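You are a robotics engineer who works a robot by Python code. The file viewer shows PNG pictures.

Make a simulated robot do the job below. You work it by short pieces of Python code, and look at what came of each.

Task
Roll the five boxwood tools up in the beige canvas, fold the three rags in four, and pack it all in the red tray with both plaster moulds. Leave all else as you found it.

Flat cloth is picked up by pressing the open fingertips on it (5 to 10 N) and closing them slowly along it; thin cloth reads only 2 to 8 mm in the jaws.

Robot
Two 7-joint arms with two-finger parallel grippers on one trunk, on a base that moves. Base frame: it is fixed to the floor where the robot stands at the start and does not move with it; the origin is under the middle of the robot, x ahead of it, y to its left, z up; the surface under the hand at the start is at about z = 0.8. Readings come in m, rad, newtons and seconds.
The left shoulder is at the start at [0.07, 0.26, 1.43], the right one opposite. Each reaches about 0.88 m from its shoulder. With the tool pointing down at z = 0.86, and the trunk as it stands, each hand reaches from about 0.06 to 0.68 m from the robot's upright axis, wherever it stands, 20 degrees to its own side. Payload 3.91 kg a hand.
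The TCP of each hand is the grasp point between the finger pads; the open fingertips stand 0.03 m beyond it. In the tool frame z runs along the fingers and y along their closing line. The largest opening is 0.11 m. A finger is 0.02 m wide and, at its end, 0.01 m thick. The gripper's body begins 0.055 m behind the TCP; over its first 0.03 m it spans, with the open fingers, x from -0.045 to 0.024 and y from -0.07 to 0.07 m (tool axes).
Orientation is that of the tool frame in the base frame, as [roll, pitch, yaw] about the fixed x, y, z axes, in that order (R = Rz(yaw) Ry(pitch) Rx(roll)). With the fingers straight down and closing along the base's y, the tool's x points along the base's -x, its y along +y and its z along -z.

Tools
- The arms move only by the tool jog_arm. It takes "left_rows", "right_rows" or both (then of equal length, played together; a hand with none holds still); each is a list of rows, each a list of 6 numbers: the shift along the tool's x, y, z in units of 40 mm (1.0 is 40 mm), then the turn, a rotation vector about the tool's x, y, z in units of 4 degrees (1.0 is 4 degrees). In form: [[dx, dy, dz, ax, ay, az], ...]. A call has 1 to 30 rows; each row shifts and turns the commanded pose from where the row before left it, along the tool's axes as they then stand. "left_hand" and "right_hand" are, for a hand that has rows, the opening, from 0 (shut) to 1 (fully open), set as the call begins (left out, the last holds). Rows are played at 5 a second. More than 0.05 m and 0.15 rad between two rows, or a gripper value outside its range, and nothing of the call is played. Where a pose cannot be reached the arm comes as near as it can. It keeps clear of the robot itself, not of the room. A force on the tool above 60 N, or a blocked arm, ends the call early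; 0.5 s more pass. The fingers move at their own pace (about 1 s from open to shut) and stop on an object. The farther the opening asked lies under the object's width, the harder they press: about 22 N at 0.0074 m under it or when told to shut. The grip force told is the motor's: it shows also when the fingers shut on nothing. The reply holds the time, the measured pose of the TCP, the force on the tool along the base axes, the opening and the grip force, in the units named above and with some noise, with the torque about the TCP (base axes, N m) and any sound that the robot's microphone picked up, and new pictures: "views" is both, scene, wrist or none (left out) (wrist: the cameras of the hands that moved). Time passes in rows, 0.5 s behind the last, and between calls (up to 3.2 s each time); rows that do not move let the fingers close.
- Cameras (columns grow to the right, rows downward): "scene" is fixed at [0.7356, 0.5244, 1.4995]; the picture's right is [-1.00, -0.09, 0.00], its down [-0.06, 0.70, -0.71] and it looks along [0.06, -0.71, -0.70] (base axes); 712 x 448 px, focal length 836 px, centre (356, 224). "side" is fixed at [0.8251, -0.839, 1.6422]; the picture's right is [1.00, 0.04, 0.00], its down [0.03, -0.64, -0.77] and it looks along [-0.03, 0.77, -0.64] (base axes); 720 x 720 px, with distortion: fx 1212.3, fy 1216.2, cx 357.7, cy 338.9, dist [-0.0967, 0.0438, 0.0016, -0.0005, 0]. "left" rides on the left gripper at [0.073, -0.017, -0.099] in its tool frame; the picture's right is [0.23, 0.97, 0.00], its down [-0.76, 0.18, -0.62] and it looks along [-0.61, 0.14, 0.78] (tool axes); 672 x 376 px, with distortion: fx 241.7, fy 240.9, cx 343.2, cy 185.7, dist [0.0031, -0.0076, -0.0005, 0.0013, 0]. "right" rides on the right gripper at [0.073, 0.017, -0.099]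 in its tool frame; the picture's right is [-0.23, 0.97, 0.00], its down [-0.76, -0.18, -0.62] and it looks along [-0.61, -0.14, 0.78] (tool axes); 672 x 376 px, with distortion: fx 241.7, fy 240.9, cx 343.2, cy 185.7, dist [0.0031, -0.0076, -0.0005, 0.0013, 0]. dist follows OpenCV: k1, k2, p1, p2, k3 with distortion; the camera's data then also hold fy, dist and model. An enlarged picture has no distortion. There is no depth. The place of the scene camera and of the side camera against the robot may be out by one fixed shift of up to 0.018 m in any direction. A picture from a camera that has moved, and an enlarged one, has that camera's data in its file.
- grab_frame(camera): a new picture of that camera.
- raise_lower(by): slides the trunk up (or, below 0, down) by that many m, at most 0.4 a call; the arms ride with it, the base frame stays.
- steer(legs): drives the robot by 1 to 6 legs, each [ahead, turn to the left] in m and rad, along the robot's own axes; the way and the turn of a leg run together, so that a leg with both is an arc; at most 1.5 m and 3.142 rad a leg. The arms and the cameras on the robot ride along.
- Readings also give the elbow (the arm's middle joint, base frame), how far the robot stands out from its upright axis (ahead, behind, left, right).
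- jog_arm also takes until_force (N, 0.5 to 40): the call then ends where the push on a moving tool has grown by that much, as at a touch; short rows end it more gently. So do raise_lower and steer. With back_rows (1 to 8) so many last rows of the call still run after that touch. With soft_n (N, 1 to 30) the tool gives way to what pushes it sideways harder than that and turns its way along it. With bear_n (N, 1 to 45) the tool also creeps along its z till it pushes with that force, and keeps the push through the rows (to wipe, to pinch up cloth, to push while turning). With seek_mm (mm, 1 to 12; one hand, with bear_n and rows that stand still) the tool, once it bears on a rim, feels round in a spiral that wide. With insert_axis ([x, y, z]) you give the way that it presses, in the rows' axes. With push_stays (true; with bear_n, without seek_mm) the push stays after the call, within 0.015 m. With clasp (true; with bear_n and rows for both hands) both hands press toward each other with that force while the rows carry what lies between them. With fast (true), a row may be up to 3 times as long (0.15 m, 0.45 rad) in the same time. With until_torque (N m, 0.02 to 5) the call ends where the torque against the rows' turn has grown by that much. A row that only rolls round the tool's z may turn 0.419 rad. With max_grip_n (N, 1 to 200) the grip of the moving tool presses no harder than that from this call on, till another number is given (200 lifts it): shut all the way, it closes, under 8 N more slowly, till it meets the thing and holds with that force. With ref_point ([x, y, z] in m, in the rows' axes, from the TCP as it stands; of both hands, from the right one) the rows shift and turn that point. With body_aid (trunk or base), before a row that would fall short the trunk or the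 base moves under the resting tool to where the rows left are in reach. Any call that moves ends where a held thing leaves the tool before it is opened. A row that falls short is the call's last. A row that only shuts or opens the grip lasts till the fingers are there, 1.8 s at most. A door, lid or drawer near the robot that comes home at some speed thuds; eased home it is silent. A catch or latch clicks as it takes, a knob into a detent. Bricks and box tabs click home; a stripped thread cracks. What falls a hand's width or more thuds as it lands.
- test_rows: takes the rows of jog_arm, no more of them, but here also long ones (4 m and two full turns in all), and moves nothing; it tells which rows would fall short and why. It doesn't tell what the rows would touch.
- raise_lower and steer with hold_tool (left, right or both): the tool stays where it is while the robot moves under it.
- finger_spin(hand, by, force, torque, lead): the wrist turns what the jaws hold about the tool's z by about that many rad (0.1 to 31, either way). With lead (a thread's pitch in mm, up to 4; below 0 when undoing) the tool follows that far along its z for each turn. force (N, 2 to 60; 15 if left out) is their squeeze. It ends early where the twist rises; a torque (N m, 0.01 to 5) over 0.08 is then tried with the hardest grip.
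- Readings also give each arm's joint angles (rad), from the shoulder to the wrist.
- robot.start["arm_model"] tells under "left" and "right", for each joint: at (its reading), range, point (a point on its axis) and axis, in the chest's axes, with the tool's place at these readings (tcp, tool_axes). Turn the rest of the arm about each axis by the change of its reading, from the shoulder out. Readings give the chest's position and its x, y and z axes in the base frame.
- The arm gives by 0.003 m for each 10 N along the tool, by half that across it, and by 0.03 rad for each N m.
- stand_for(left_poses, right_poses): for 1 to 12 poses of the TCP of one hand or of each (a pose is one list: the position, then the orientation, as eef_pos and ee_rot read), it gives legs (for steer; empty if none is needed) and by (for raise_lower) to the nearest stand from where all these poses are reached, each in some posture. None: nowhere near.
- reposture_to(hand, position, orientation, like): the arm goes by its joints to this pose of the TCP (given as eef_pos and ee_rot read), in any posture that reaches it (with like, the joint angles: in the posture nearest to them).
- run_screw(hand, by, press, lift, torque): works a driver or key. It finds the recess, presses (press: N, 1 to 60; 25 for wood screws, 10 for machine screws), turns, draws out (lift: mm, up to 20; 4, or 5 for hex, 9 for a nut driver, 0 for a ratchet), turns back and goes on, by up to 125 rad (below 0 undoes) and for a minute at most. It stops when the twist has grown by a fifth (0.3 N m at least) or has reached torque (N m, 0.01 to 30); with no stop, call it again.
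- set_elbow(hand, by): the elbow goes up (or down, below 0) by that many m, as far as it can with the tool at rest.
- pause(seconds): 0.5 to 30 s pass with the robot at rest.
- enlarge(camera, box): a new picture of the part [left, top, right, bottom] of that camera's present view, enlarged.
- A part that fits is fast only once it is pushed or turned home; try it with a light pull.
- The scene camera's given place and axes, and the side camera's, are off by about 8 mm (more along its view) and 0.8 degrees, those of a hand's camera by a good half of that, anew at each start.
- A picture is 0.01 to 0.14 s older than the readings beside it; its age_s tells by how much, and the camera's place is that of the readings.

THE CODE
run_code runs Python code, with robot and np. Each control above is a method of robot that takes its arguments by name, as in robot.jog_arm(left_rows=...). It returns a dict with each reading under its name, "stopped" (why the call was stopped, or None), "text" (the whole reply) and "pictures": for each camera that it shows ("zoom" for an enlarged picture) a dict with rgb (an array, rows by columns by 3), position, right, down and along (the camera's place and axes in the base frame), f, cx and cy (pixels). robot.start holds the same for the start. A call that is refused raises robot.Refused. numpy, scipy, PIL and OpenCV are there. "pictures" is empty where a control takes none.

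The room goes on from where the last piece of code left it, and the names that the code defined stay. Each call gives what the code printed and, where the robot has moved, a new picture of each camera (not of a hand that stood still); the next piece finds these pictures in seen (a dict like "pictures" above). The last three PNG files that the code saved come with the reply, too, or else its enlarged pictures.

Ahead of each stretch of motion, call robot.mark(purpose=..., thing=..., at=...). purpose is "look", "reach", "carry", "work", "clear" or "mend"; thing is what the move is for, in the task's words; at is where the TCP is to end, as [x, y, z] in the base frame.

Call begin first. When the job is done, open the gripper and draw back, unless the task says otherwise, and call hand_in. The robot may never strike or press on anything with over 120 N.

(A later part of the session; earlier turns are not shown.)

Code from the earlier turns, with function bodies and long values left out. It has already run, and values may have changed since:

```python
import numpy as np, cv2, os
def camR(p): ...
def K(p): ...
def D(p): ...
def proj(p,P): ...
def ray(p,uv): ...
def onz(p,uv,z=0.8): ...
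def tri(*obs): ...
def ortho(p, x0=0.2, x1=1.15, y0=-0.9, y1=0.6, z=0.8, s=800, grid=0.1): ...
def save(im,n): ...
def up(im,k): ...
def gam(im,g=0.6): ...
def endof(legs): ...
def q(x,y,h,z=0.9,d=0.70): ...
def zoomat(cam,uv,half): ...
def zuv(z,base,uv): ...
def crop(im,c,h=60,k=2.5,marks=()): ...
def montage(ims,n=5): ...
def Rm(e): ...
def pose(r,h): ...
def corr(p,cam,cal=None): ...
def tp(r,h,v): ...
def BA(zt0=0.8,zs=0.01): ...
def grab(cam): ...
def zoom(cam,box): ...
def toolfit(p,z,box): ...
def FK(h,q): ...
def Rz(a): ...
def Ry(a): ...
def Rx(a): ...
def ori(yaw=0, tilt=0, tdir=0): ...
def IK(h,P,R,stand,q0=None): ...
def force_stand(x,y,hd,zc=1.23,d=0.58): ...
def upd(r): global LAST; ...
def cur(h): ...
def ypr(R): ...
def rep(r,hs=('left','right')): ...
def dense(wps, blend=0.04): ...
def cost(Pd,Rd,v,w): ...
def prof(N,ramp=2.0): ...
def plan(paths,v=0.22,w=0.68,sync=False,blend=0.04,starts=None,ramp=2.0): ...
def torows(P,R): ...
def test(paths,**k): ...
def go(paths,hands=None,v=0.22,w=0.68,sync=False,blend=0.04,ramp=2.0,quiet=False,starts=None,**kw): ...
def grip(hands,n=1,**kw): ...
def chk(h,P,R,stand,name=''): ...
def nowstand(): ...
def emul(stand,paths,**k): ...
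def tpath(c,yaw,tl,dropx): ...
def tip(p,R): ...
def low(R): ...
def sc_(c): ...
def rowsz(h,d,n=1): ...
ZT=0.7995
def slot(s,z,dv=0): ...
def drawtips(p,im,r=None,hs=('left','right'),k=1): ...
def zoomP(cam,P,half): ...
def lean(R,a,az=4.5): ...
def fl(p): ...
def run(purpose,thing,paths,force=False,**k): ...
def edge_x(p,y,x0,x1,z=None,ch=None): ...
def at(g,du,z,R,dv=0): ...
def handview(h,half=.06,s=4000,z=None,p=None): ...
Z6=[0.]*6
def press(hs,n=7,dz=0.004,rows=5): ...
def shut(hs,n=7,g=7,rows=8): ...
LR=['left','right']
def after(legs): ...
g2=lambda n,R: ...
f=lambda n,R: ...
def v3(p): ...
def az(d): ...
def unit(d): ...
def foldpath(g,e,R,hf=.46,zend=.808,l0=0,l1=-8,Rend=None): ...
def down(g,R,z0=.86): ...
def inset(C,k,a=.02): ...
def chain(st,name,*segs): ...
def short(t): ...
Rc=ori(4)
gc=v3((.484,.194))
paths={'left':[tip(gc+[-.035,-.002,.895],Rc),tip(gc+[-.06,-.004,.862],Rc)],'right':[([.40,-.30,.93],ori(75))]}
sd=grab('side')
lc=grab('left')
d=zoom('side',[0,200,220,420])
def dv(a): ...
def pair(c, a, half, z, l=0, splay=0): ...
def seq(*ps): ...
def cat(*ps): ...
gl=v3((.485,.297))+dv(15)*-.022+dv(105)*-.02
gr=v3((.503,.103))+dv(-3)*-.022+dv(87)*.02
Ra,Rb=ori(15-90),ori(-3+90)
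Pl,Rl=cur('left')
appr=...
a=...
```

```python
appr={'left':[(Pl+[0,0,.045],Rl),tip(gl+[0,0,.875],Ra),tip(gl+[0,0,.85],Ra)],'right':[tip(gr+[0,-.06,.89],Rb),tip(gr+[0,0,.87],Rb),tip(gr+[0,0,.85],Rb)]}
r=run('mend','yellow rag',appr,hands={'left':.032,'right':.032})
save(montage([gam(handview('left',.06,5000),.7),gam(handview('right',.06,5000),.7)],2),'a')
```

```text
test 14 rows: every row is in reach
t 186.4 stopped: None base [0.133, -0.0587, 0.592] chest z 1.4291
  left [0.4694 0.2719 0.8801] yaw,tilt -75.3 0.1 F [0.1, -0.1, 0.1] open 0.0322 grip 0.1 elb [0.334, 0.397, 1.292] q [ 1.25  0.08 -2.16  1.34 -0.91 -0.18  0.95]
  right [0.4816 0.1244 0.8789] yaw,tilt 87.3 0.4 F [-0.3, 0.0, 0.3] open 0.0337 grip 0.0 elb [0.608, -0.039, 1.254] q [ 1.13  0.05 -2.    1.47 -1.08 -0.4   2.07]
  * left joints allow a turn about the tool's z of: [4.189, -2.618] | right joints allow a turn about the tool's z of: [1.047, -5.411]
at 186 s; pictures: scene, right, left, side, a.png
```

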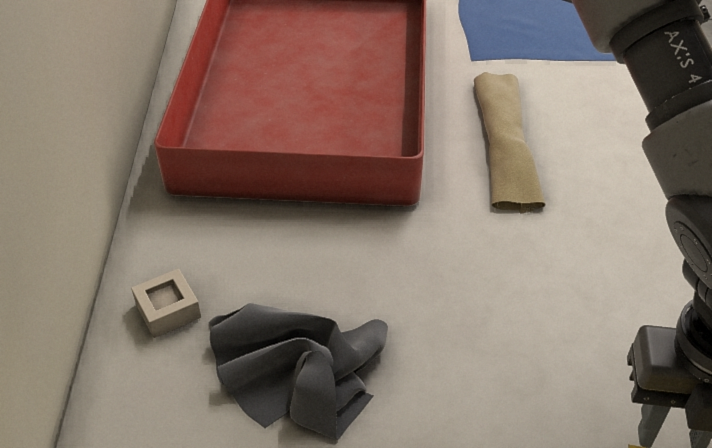

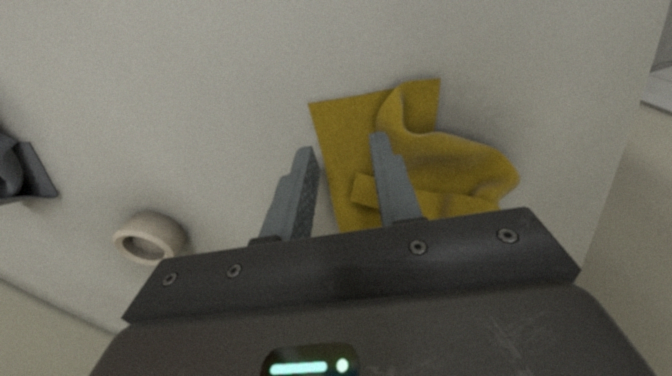

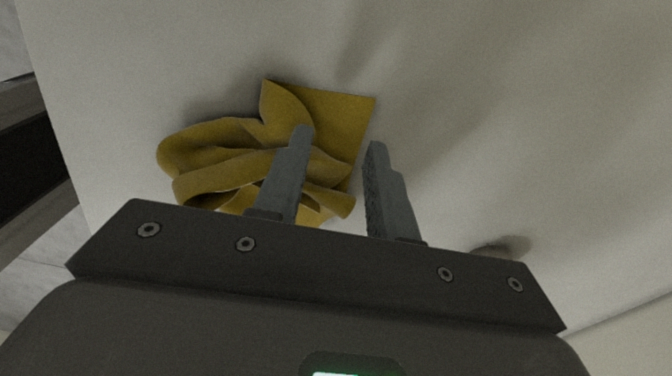

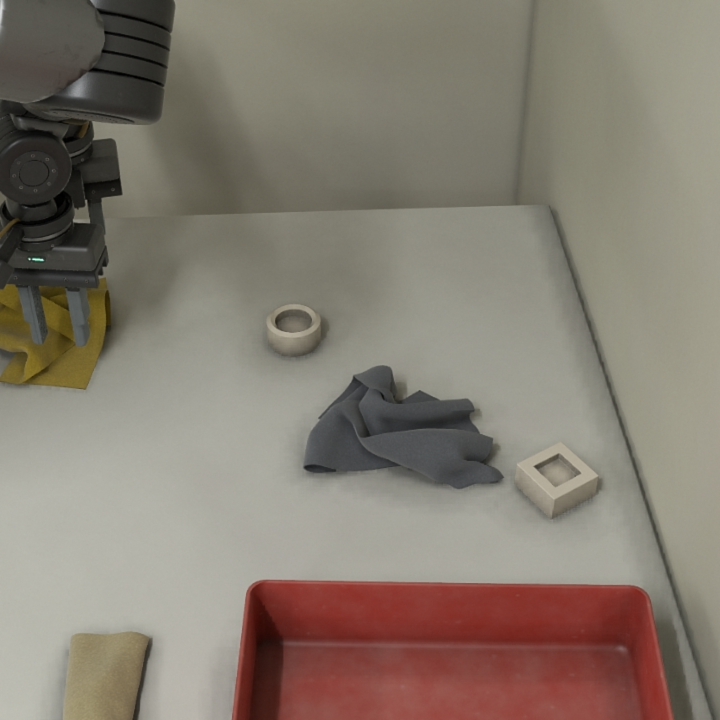

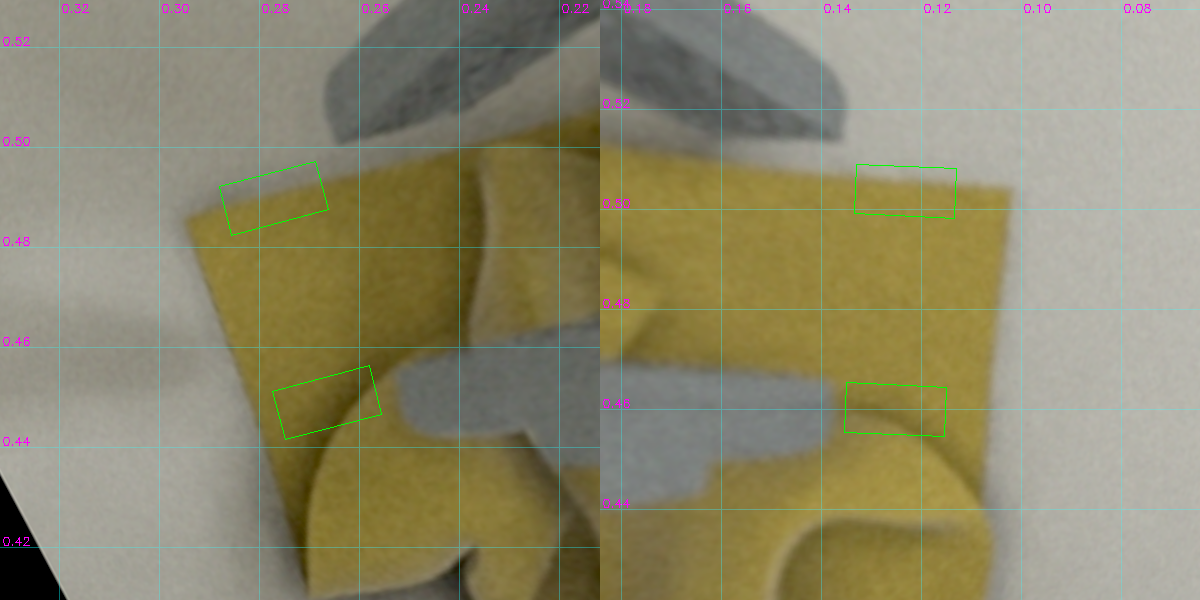

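```python
gl=gl+.002*dv(15)+.006*dv(105);gr=gr+.002*dv(-3)-.006*dv(87)
r=run('mend','yellow rag',{'left':[tip(gl+.012*dv(15)+[0,0,.825],Ra),tip(gl+.008*dv(15)+[0,0,.808],Ra),tip(gl+[0,0,.806],Ra)],'right':[tip(gr+.012*dv(-3)+[0,0,.825],Rb),tip(gr+.008*dv(-3)+[0,0,.808],Rb),tip(gr+[0,0,.806],Rb)]},v=.06,blend=.005,quiet=True)
hv=[gam(handview('left',.04,4400),.7),gam(handview('right',.04,4400),.7)]
r=press(LR,dz=.005,rows=4)
r=shut(LR,g=7.5,rows=3)
a=zoom('left',[240,60,420,180]);b=zoom('right',[270,60,450,180])
save(montage([gam(a['rgb'],.7),gam(b['rgb'],.7),montage(hv,2)],2),'a')
```

```text
test 7 rows: every row is in reach
t 189.6 stopped: None base [0.133, -0.0587, 0.592] chest z 1.4294
  left [0.4692 0.2777 0.8316] yaw,tilt -75.2 0.1 F [0.7, -0.1, 4.9] open 0.0322 grip 0.0 elb [0.324, 0.378, 1.251] q [ 1.13  0.05 -2.13  1.13 -0.87 -0.18  0.81]
  right [0.4829 0.1182 0.8317] yaw,tilt 86.7 0.2 F [-0.5, -0.7, 7.3] open 0.0311 grip 0.5 elb [0.594, -0.045, 1.228] q [ 1.05  0.04 -2.06  1.33 -0.96 -0.4   1.96]
  * left joints allow a turn about the tool's z of: [4.014, -4.712] | right joints allow a turn about the tool's z of: [4.014, -5.236]
t 192.8 stopped: None base [0.133, -0.0587, 0.592] chest z 1.4295
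  left [0.4689 0.2777 0.8316] yaw,tilt -75.2 0.2 F [-0.6, -0.7, 8.7] open 0.0022 grip 6.7 elb [0.323, 0.379, 1.251] q [ 1.12  0.06 -2.13  1.14 -0.87 -0.18  0.8 ]
  right [0.4832 0.118  0.8319] yaw,tilt 87.1 0.3 F [-0.6, 0.6, 5.5] open 0.01 grip 6.5 elb [0.594, -0.046, 1.228] q [ 1.05  0.04 -2.06  1.34 -0.96 -0.4   1.95]
  * left joints allow a turn about the tool's z of: [4.014, -4.712] | right joints allow a turn about the tool's z of: [4.014, -5.236]
at 193 s; pictures: scene, right, left, side, a.png
```

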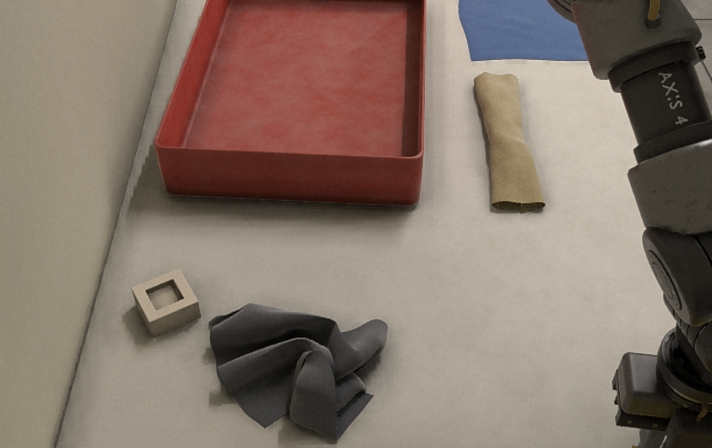

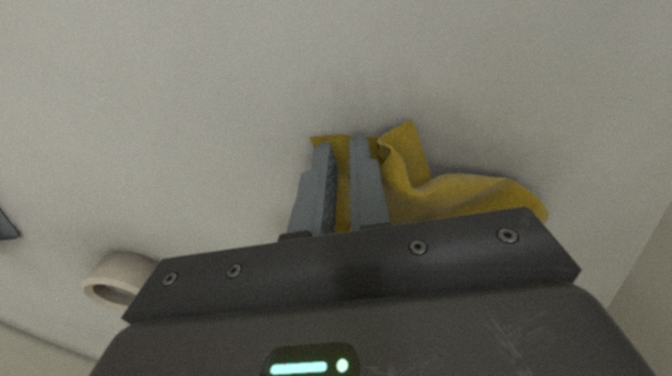

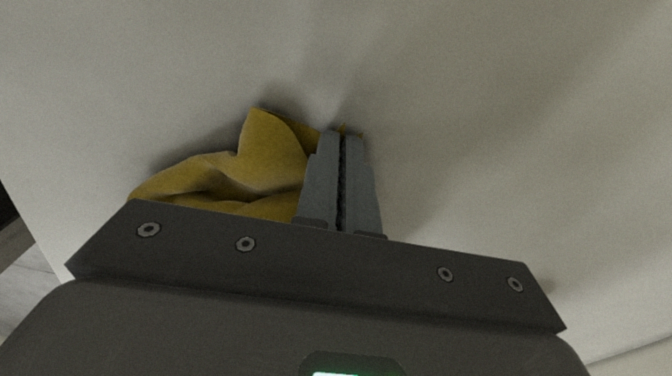

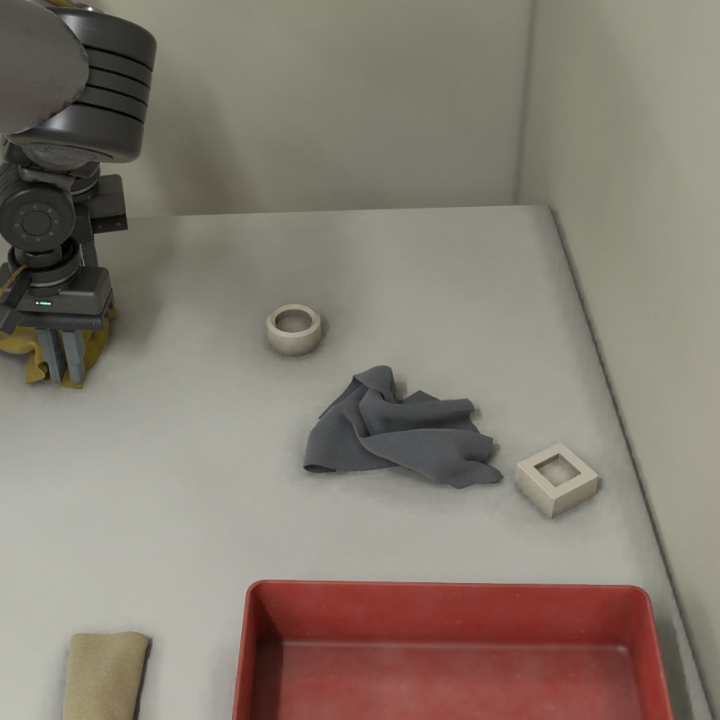

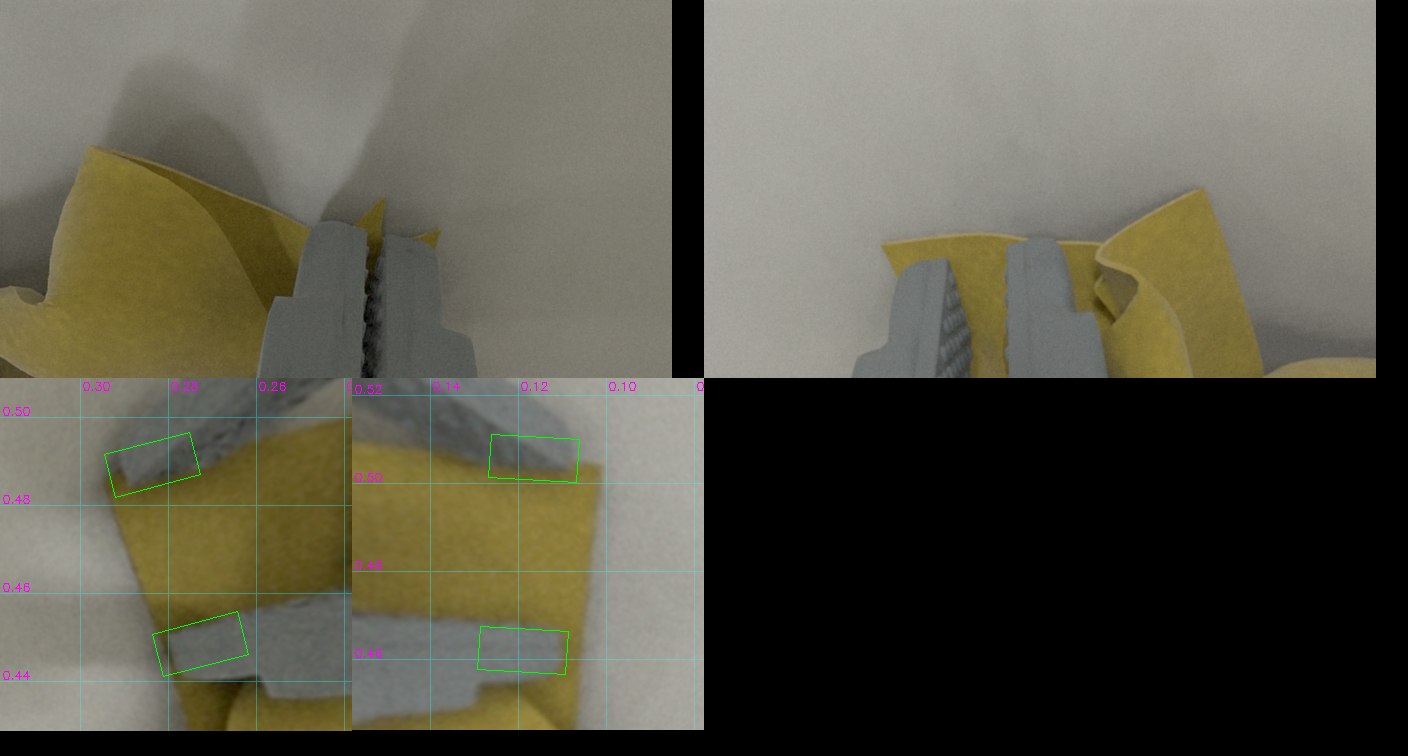

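```python
r=upd(robot.jog_arm(right_rows=rowsz('right',[0,0,.022],2),right_hand=.0135/.11))
r=grip({'right':.036})
b=zoom('right',[270,50,490,190])
save(montage([gam(b['rgb'],.7),gam(handview('right',.05,4400),.7)],2),'a')
```

```text
t 195.3 stopped: None base [0.133, -0.0587, 0.592] chest z 1.4295
  right [0.4834 0.1182 0.8513] yaw,tilt 87.1 0.3 F [0.0, 0.2, 0.3] open 0.0359 grip 0.1 elb [0.603, -0.047, 1.238] q [ 1.08  0.06 -2.03  1.4  -1.   -0.41  1.99]
  * right joints allow a turn about the tool's z of: [1.396, -5.236]
at 195 s; pictures: scene, right, side, a.png
```

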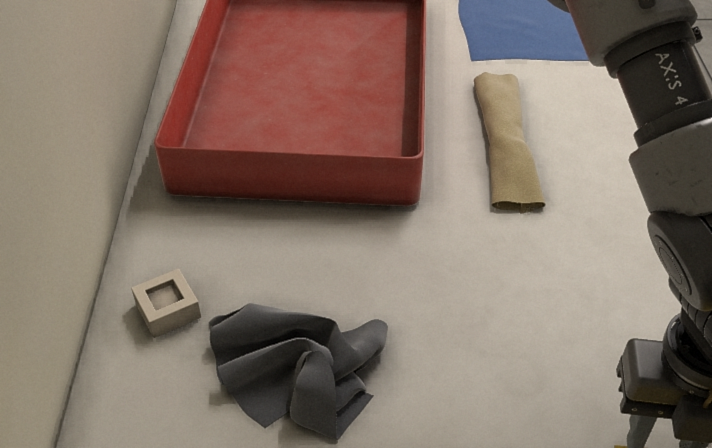

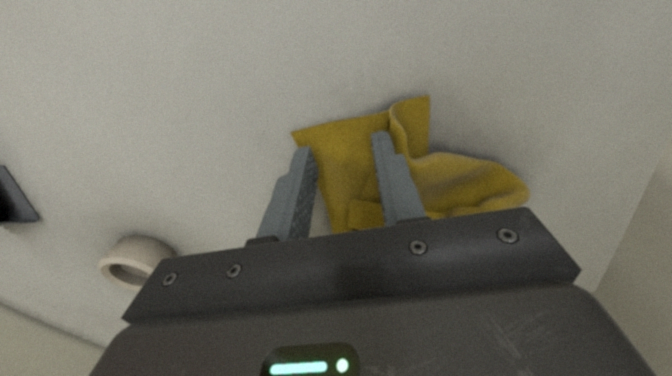

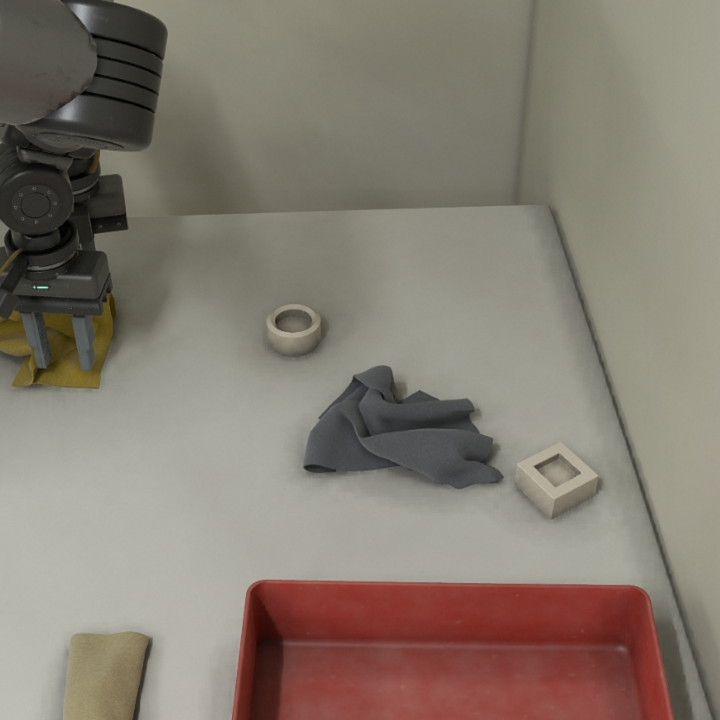

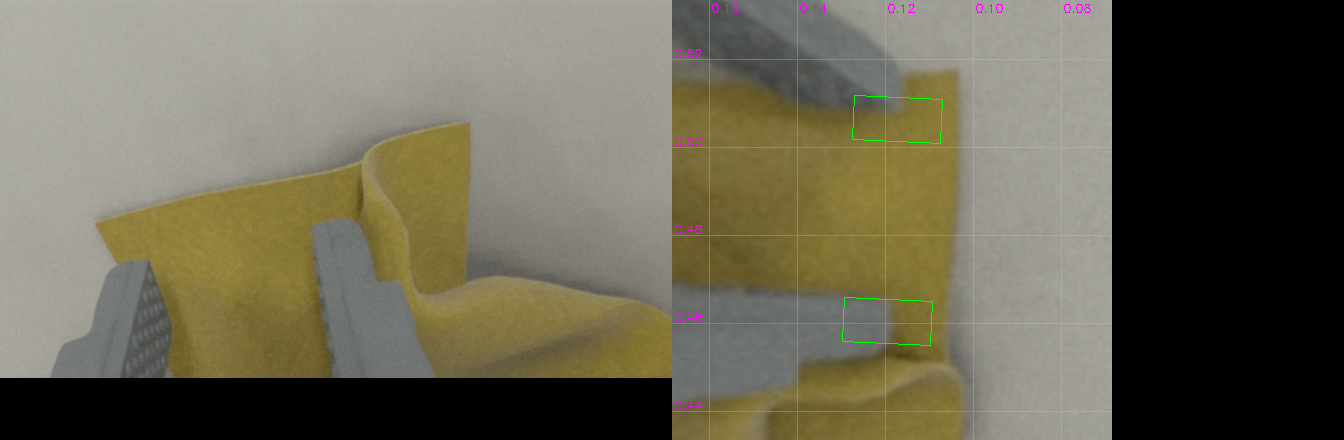

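```python
gr=v3((.490,.118))
r=run('mend','yellow rag',{'right':[tip(gr+[0,0,.806],Rb)]},v=.06,quiet=True,hands={'right':.04})
r=press(['right'],dz=.005,rows=4)
r=shut(['right'],g=7.5,rows=3)
b=zoom('right',[270,60,450,180]);save(gam(b['rgb'],.7),'a')
```

```text
test 3 rows: every row is in reach
t 197.4 stopped: None base [0.133, -0.0587, 0.592] chest z 1.4294
  right [0.4899 0.1187 0.8317] yaw,tilt 86.6 0.1 F [0.7, 0.0, 4.7] open 0.04 grip 0.1 elb [0.595, -0.048, 1.227] q [ 1.04  0.04 -2.04  1.31 -0.97 -0.39  1.93]
  * right joints allow a turn about the tool's z of: [4.014, -5.236]
t 201.2 stopped: None base [0.133, -0.0587, 0.592] chest z 1.4296
  right [0.49   0.1189 0.8316] yaw,tilt 86.8 0.2 F [-0.1, -1.0, 8.2] open 0.003 grip 6.7 elb [0.595, -0.048, 1.227] q [ 1.04  0.04 -2.04  1.31 -0.97 -0.39  1.92]
  * right joints allow a turn about the tool's z of: [4.014, -5.236]
at 201 s; pictures: scene, right, side, a.png
```

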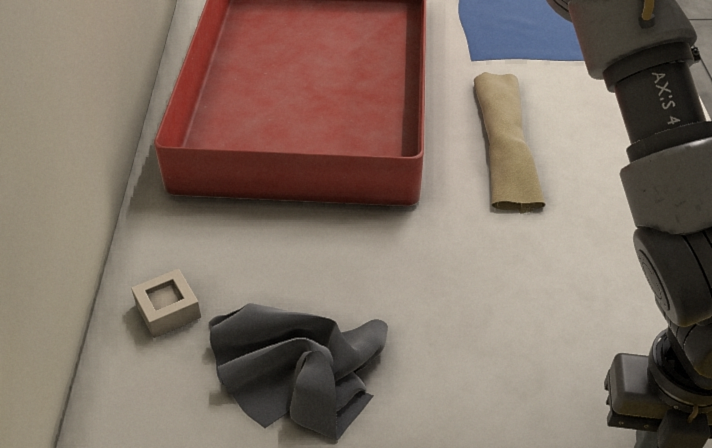

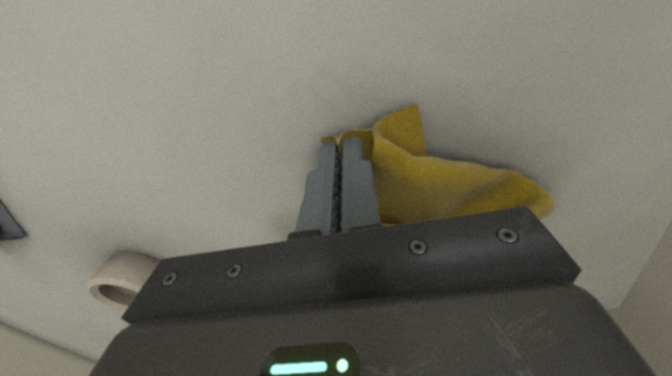

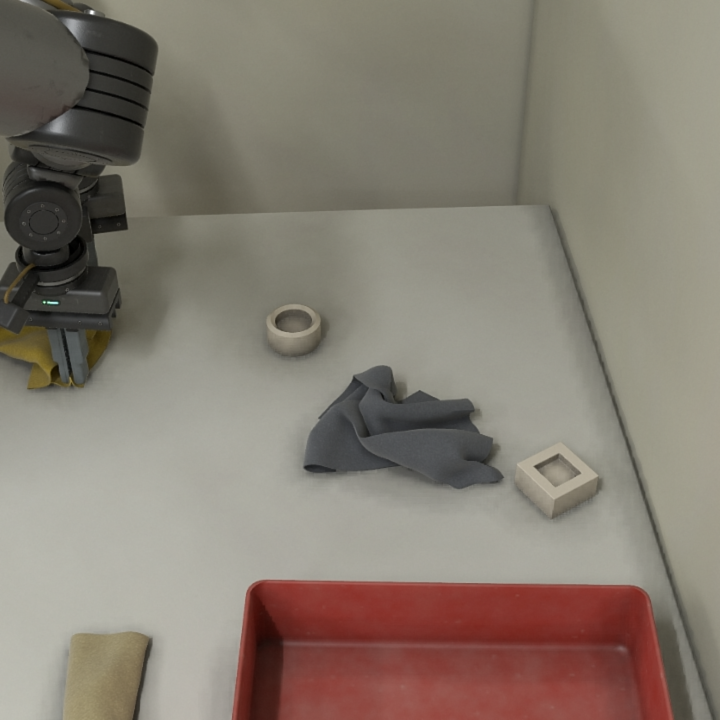

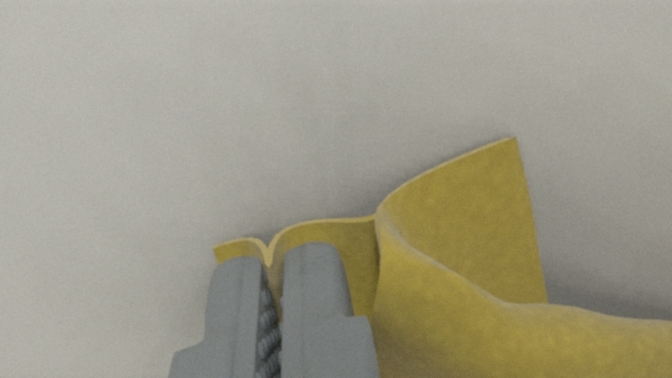

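```python
A=30;c0=v3((.378,.118));d_=dv(A)
up_=seq(pair((.475,.195),10,.10,.88),pair(c0+.04*d_+[0,.02,0],A-5,.116,1.0,-8),pair(c0,A,.118,1.045,-10))
lay=seq(pair(c0+.06*d_,A,.118,.98,-10),pair(c0+.16*d_,A,.118,.87,-5),pair(c0+.235*d_,A,.118,.806,0))
test(cat(up_,lay),sync=True)
r=run('mend','yellow rag',up_,sync=True,v=.15,hands={'left':0,'right':0},max_grip_n=12)
```

```text
test 16 rows: every row is in reach
test 12 rows: every row is in reach
t 204.1 stopped: None base [0.133, -0.0587, 0.592] chest z 1.43
  left [0.3248 0.2235 1.0735] yaw,tilt -59.7 10.3 F [1.5, -2.5, 0.2] open 0.0019 grip 11.6 elb [0.311, 0.463, 1.409] q [ 1.55  0.27 -1.96  2.25 -1.22 -0.09  1.87]
  right [0.4416 0.0182 1.0716] yaw,tilt 120.1 10.1 F [-1.2, 2.2, 0.0] open 0.0026 grip 10.8 elb [0.676, -0.071, 1.402] q [ 1.53  0.22 -1.95  2.28 -1.2  -0.13  2.08]
  * left joints allow a turn about the tool's z of: [4.887, -1.047] | right joints allow a turn about the tool's z of: [0.873, -5.061]
at 204 s; pictures: scene, right, left, side
```

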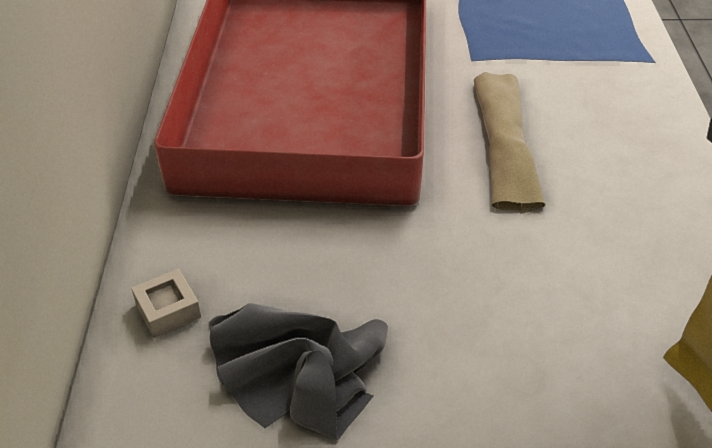

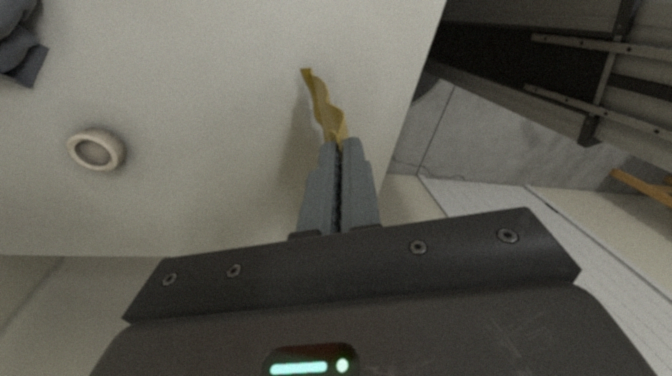

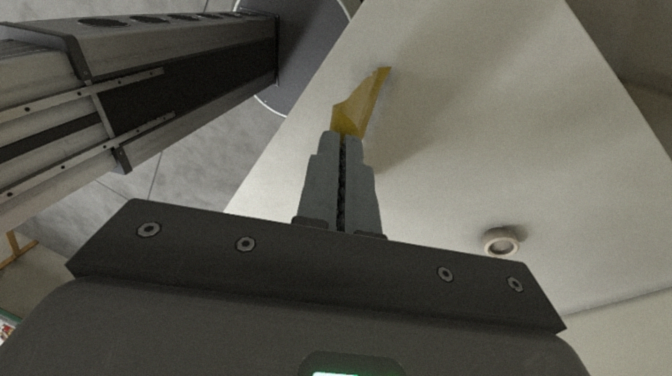

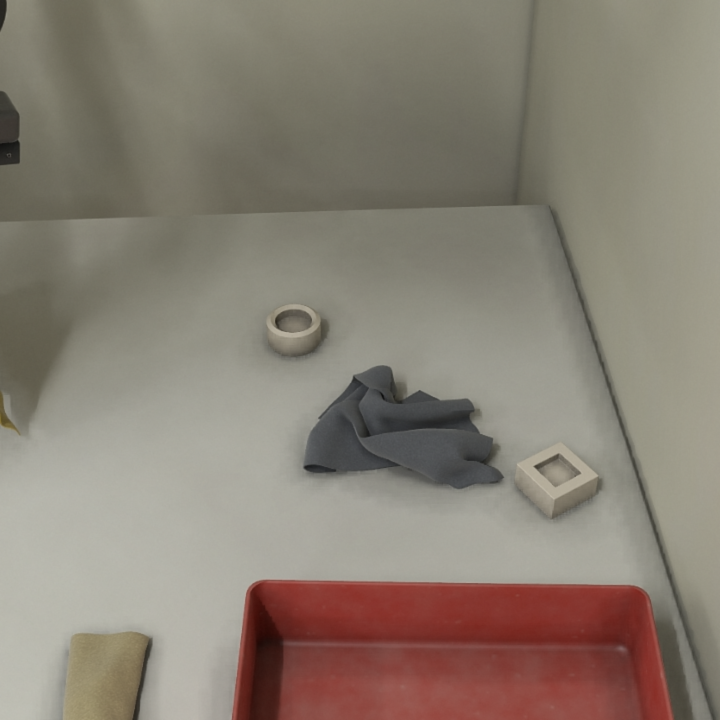

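```python
a=zoom('left',[300,40,440,150]);b=zoom('right',[260,40,400,150]);c=zoom('scene',[590,270,712,430])
save(montage([gam(a['rgb'],.7),gam(b['rgb'],.7),gam(c['rgb'],.7)],2),'a')
print(tri((sc_('scene'),(665,358)),(sc_('right'),(300,70))), tri((sc_('side'),(20,433)),(sc_('right'),(300,70))))
```

```text
(array([0.4595, 0.0135, 0.8223]), array([0.0001, 0.0001])) (array([0.4599, 0.014 , 0.8207]), array([0.0004, 0.0004]))
at 208 s; pictures: a.png
```

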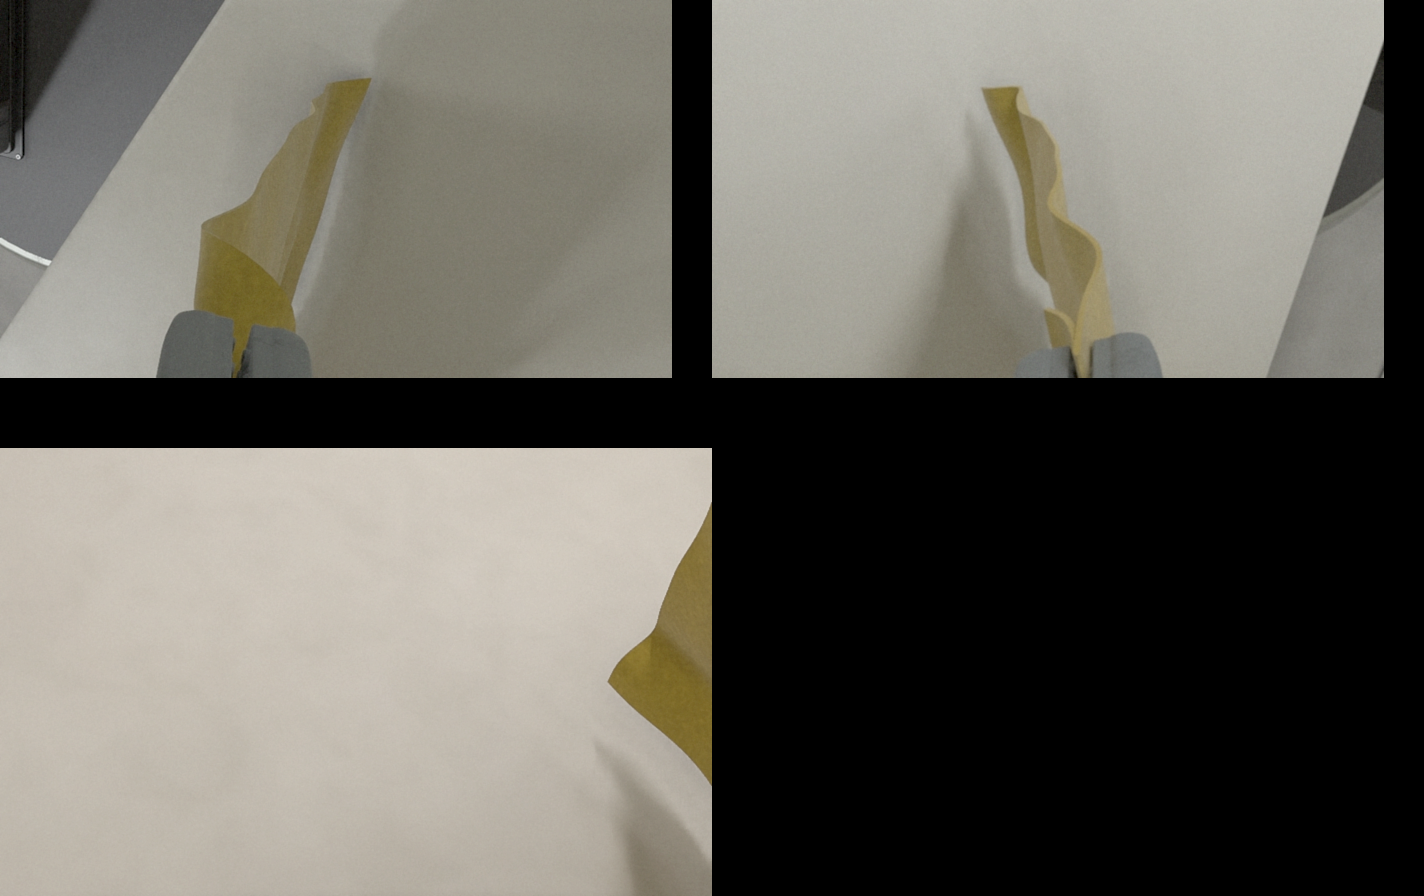

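```python
def P_(t,z,l=0,half=.117): return pair(c0+t*d_,A,half,z,l)
s1=seq(P_(.10,1.05,-5),P_(.19,1.045,0),P_(.19,1.022,0))
s2=seq(P_(.17,.992),P_(.08,.902,3),P_(.075,.893,0),P_(.125,.858,-3),P_(.175,.818,0),P_(.178,.812,0))
test(cat(s1,s2),sync=True,v=.12,blend=.015)
r=run('work','yellow rag',s1,sync=True,v=.1,blend=.02,ramp=3,quiet=True)
r=run('work','yellow rag',s2,sync=True,v=.09,blend=.015)
a=zoom('left',[130,30,470,220]);b=zoom('right',[220,30,560,220])
save(montage([gam(a['rgb'],.7),gam(b['rgb'],.7),gam(handview('left',.07,3500),.7),gam(handview('right',.07,3500),.7)],2),'a')
```

```text
test 23 rows: every row is in reach
test 13 rows: every row is in reach
test 19 rows: every row is in reach
t 216.4 stopped: None base [0.133, -0.0587, 0.592] chest z 1.4289
  left [0.4728 0.3084 0.8414] yaw,tilt -60.2 0.2 F [1.2, -1.3, 0.1] open 0.0019 grip 10.9 elb [0.322, 0.394, 1.264] q [ 1.17  0.09 -2.16  1.13 -0.85 -0.12  1.04]
  right [0.5911 0.1056 0.8429] yaw,tilt 120.0 0.3 F [-0.8, 1.1, 3.2] open 0.0026 grip 10.2 elb [0.631, -0.065, 1.264] q [ 1.17  0.13 -2.15  1.22 -0.86 -0.18  1.22]
  * left joints allow a turn about the tool's z of: [4.189, -4.712] | right joints allow a turn about the tool's z of: [4.712, -4.363]
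at 216 s; pictures: scene, right, left, side, a.png
```

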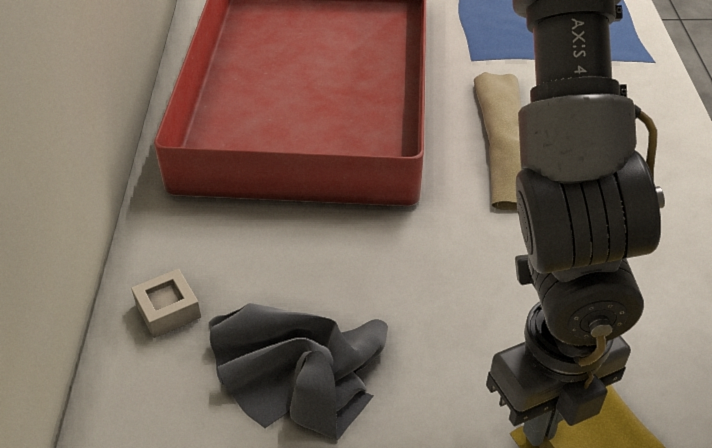

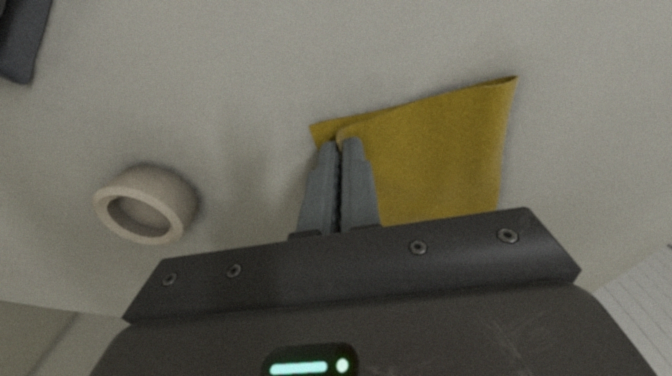

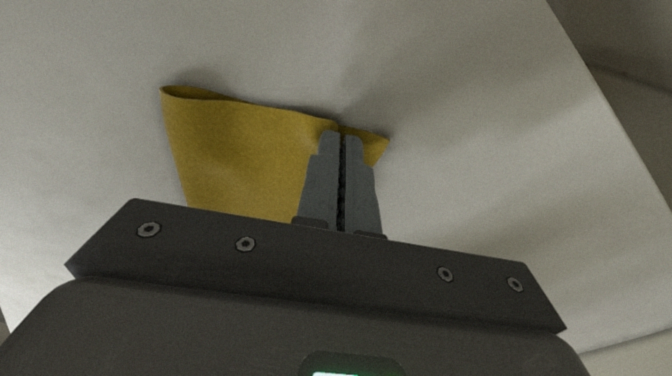

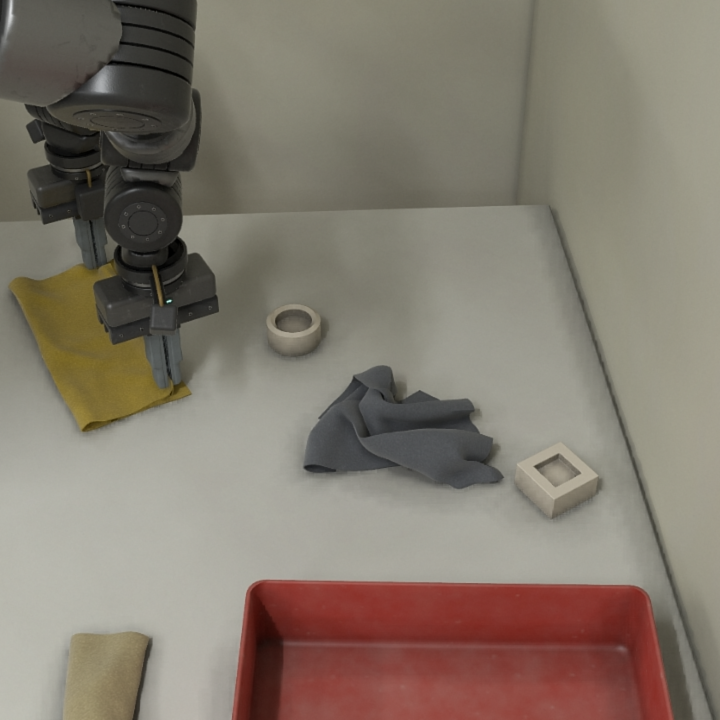

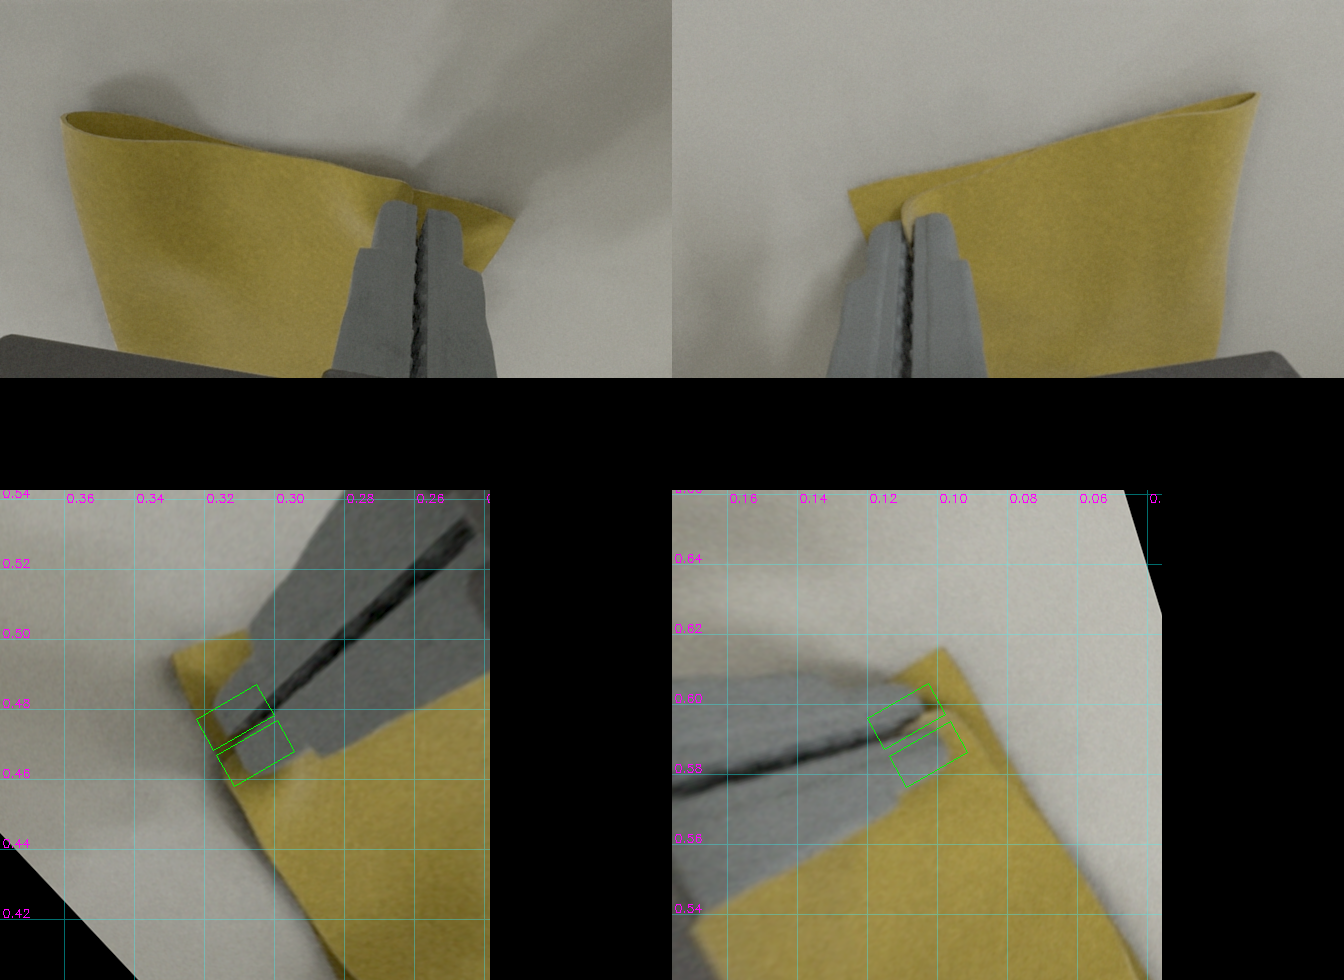

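```python
r=upd(robot.pause(seconds=.5));rep(r)
Pl,Rl=cur('left');Pr,Rr=cur('right')
r=run('work','yellow rag',{'left':[(Pl+.007*d_+[0,0,-.005],Rl)],'right':[(Pr-.003*d_+[0,0,-.0065],Rr)]},v=.04,quiet=True)
r=press(LR,n=3,dz=.003,rows=3)
r=upd(robot.jog_arm(left_rows=[Z6]*3,right_rows=[Z6]*3,left_hand=.034/.11,right_hand=.04/.11));rep(r)
a=zoom('left',[130,30,470,220]);b=zoom('right',[220,30,560,220])
save(montage([gam(a['rgb'],.7),gam(b['rgb'],.7)],2),'a')
```

```text
t 216.9 stopped: None base [0.133, -0.0587, 0.592] chest z 1.4288
  left [0.4728 0.3082 0.8414] yaw,tilt -60.2 0.2 F [1.1, -1.4, 0.1] open 0.0019 grip 10.9 elb [0.322, 0.394, 1.264] q [ 1.17  0.09 -2.16  1.13 -0.85 -0.12  1.04]
  right [0.5911 0.1056 0.8428] yaw,tilt 120.0 0.3 F [-0.8, 1.1, 3.4] open 0.0026 grip 10.5 elb [0.631, -0.065, 1.264] q [ 1.17  0.13 -2.15  1.23 -0.86 -0.19  1.22]
test 3 rows: every row is in reach
t 218.9 stopped: None base [0.133, -0.0587, 0.592] chest z 1.4296
  left [0.4791 0.3116 0.8341] yaw,tilt -60.2 0.2 F [1.2, -1.1, 2.9] open 0.0019 grip 11.3 elb [0.32, 0.387, 1.254] q [ 1.13  0.08 -2.12  1.05 -0.87 -0.12  0.98]
  right [0.5883 0.1036 0.8328] yaw,tilt 119.9 0.2 F [-0.4, 0.8, 3.6] open 0.0026 grip 10.8 elb [0.626, -0.064, 1.257] q [ 1.14  0.12 -2.15  1.2  -0.84 -0.19  1.2 ]
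  * left joints allow a turn about the tool's z of: [4.189, -4.538] | right joints allow a turn about the tool's z of: [4.712, -4.363]
t 220.5 stopped: None base [0.133, -0.0587, 0.592] chest z 1.4296
  left [0.479  0.3125 0.8338] yaw,tilt -60.1 0.2 F [1.3, -0.7, 2.7] open 0.0337 grip 0.1 elb [0.32, 0.387, 1.254] q [ 1.13  0.08 -2.12  1.05 -0.87 -0.12  0.98]
  right [0.5888 0.1038 0.8328] yaw,tilt 119.9 0.3 F [0.1, 1.1, 3.2] open 0.0392 grip 0.1 elb [0.627, -0.064, 1.257] q [ 1.14  0.12 -2.15  1.2  -0.84 -0.19  1.2 ]
  * left joints allow a turn about the tool's z of: [4.189, -4.538] | right joints allow a turn about the tool's z of: [4.712, -4.363]
at 221 s; pictures: scene, right, left, side, a.png
```

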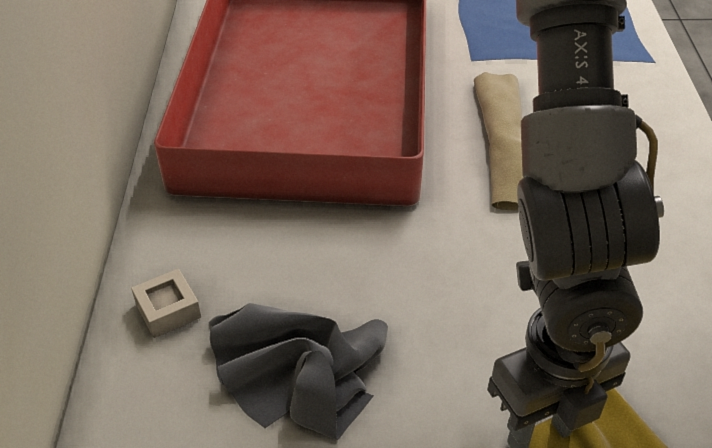

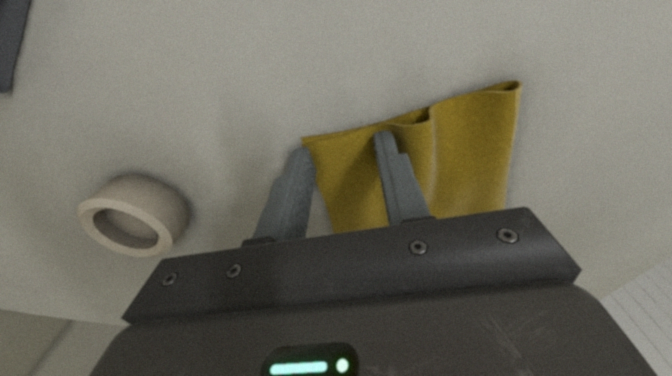

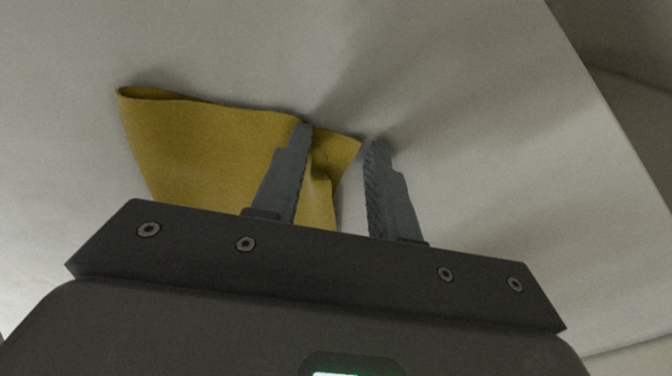

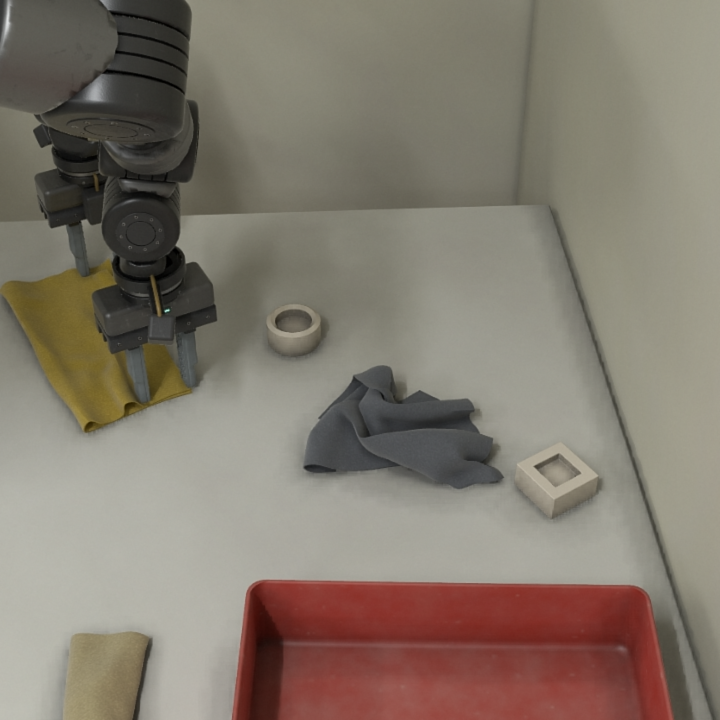

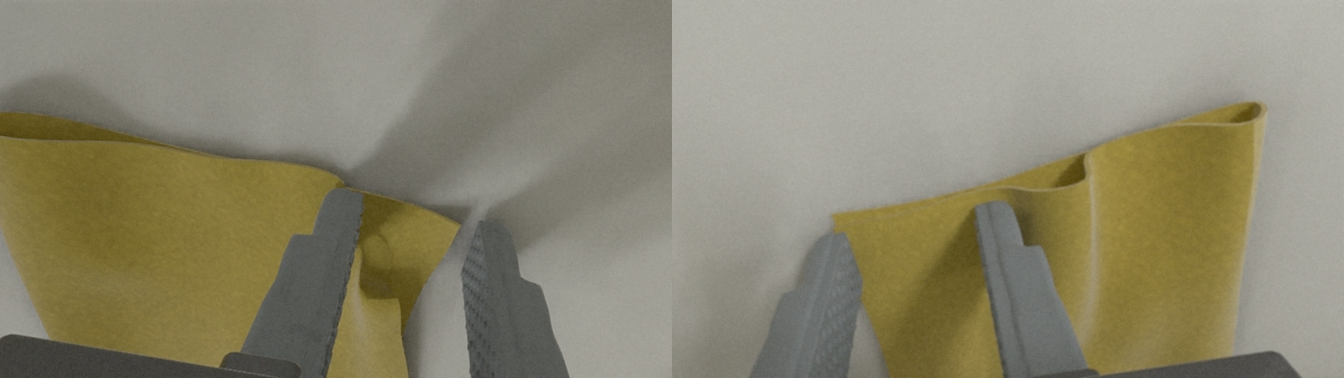

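```python
Pl,Rl=cur('left');Pr,Rr=cur('right')
paths={'left':[(Pl+[0,0,.05],Rl),tip([.455,.22,.875],ori(-10)),tip([.475,.185,.86],ori(30))],'right':[(Pr+[0,0,.05],Rr),([.42,-.25,.93],ori(85))]}
r=run('reach','yellow rag',paths,hands={'left':.044})
sd=grab('side');lc=grab('left');d=zoom('side',[0,220,230,450])
save(montage([gam(ortho(p,.33,.65,.0,.37,ZT+.002,1900,.02),.8) for p in(sd,lc)],2),'a');save(gam(d['rgb'],.8),'b')
```

```text
test 15 rows: every row is in reach
t 224.0 stopped: None base [0.133, -0.0587, 0.592] chest z 1.4296
  left [0.4748 0.1843 0.8889] yaw,tilt 30.0 0.4 F [0.4, 0.1, 0.1] open 0.0437 grip 0.1 elb [0.322, 0.349, 1.223] q [ 1.    0.01 -1.7   1.28 -1.27 -0.51  2.73]
  right [ 0.4193 -0.2504  0.9288] yaw,tilt 85.1 0.2 F [0.0, 0.2, 0.4] open 0.0396 grip 0.1 elb [0.632, -0.401, 1.259] q [ 0.81  0.99 -2.15  2.38 -0.72 -1.11  1.66]
  * left joints allow a turn about the tool's z of: [6.109, -0.349] | right joints allow a turn about the tool's z of: [1.396, -4.712]
at 224 s; pictures: scene, right, left, side, a.png, b.png
```

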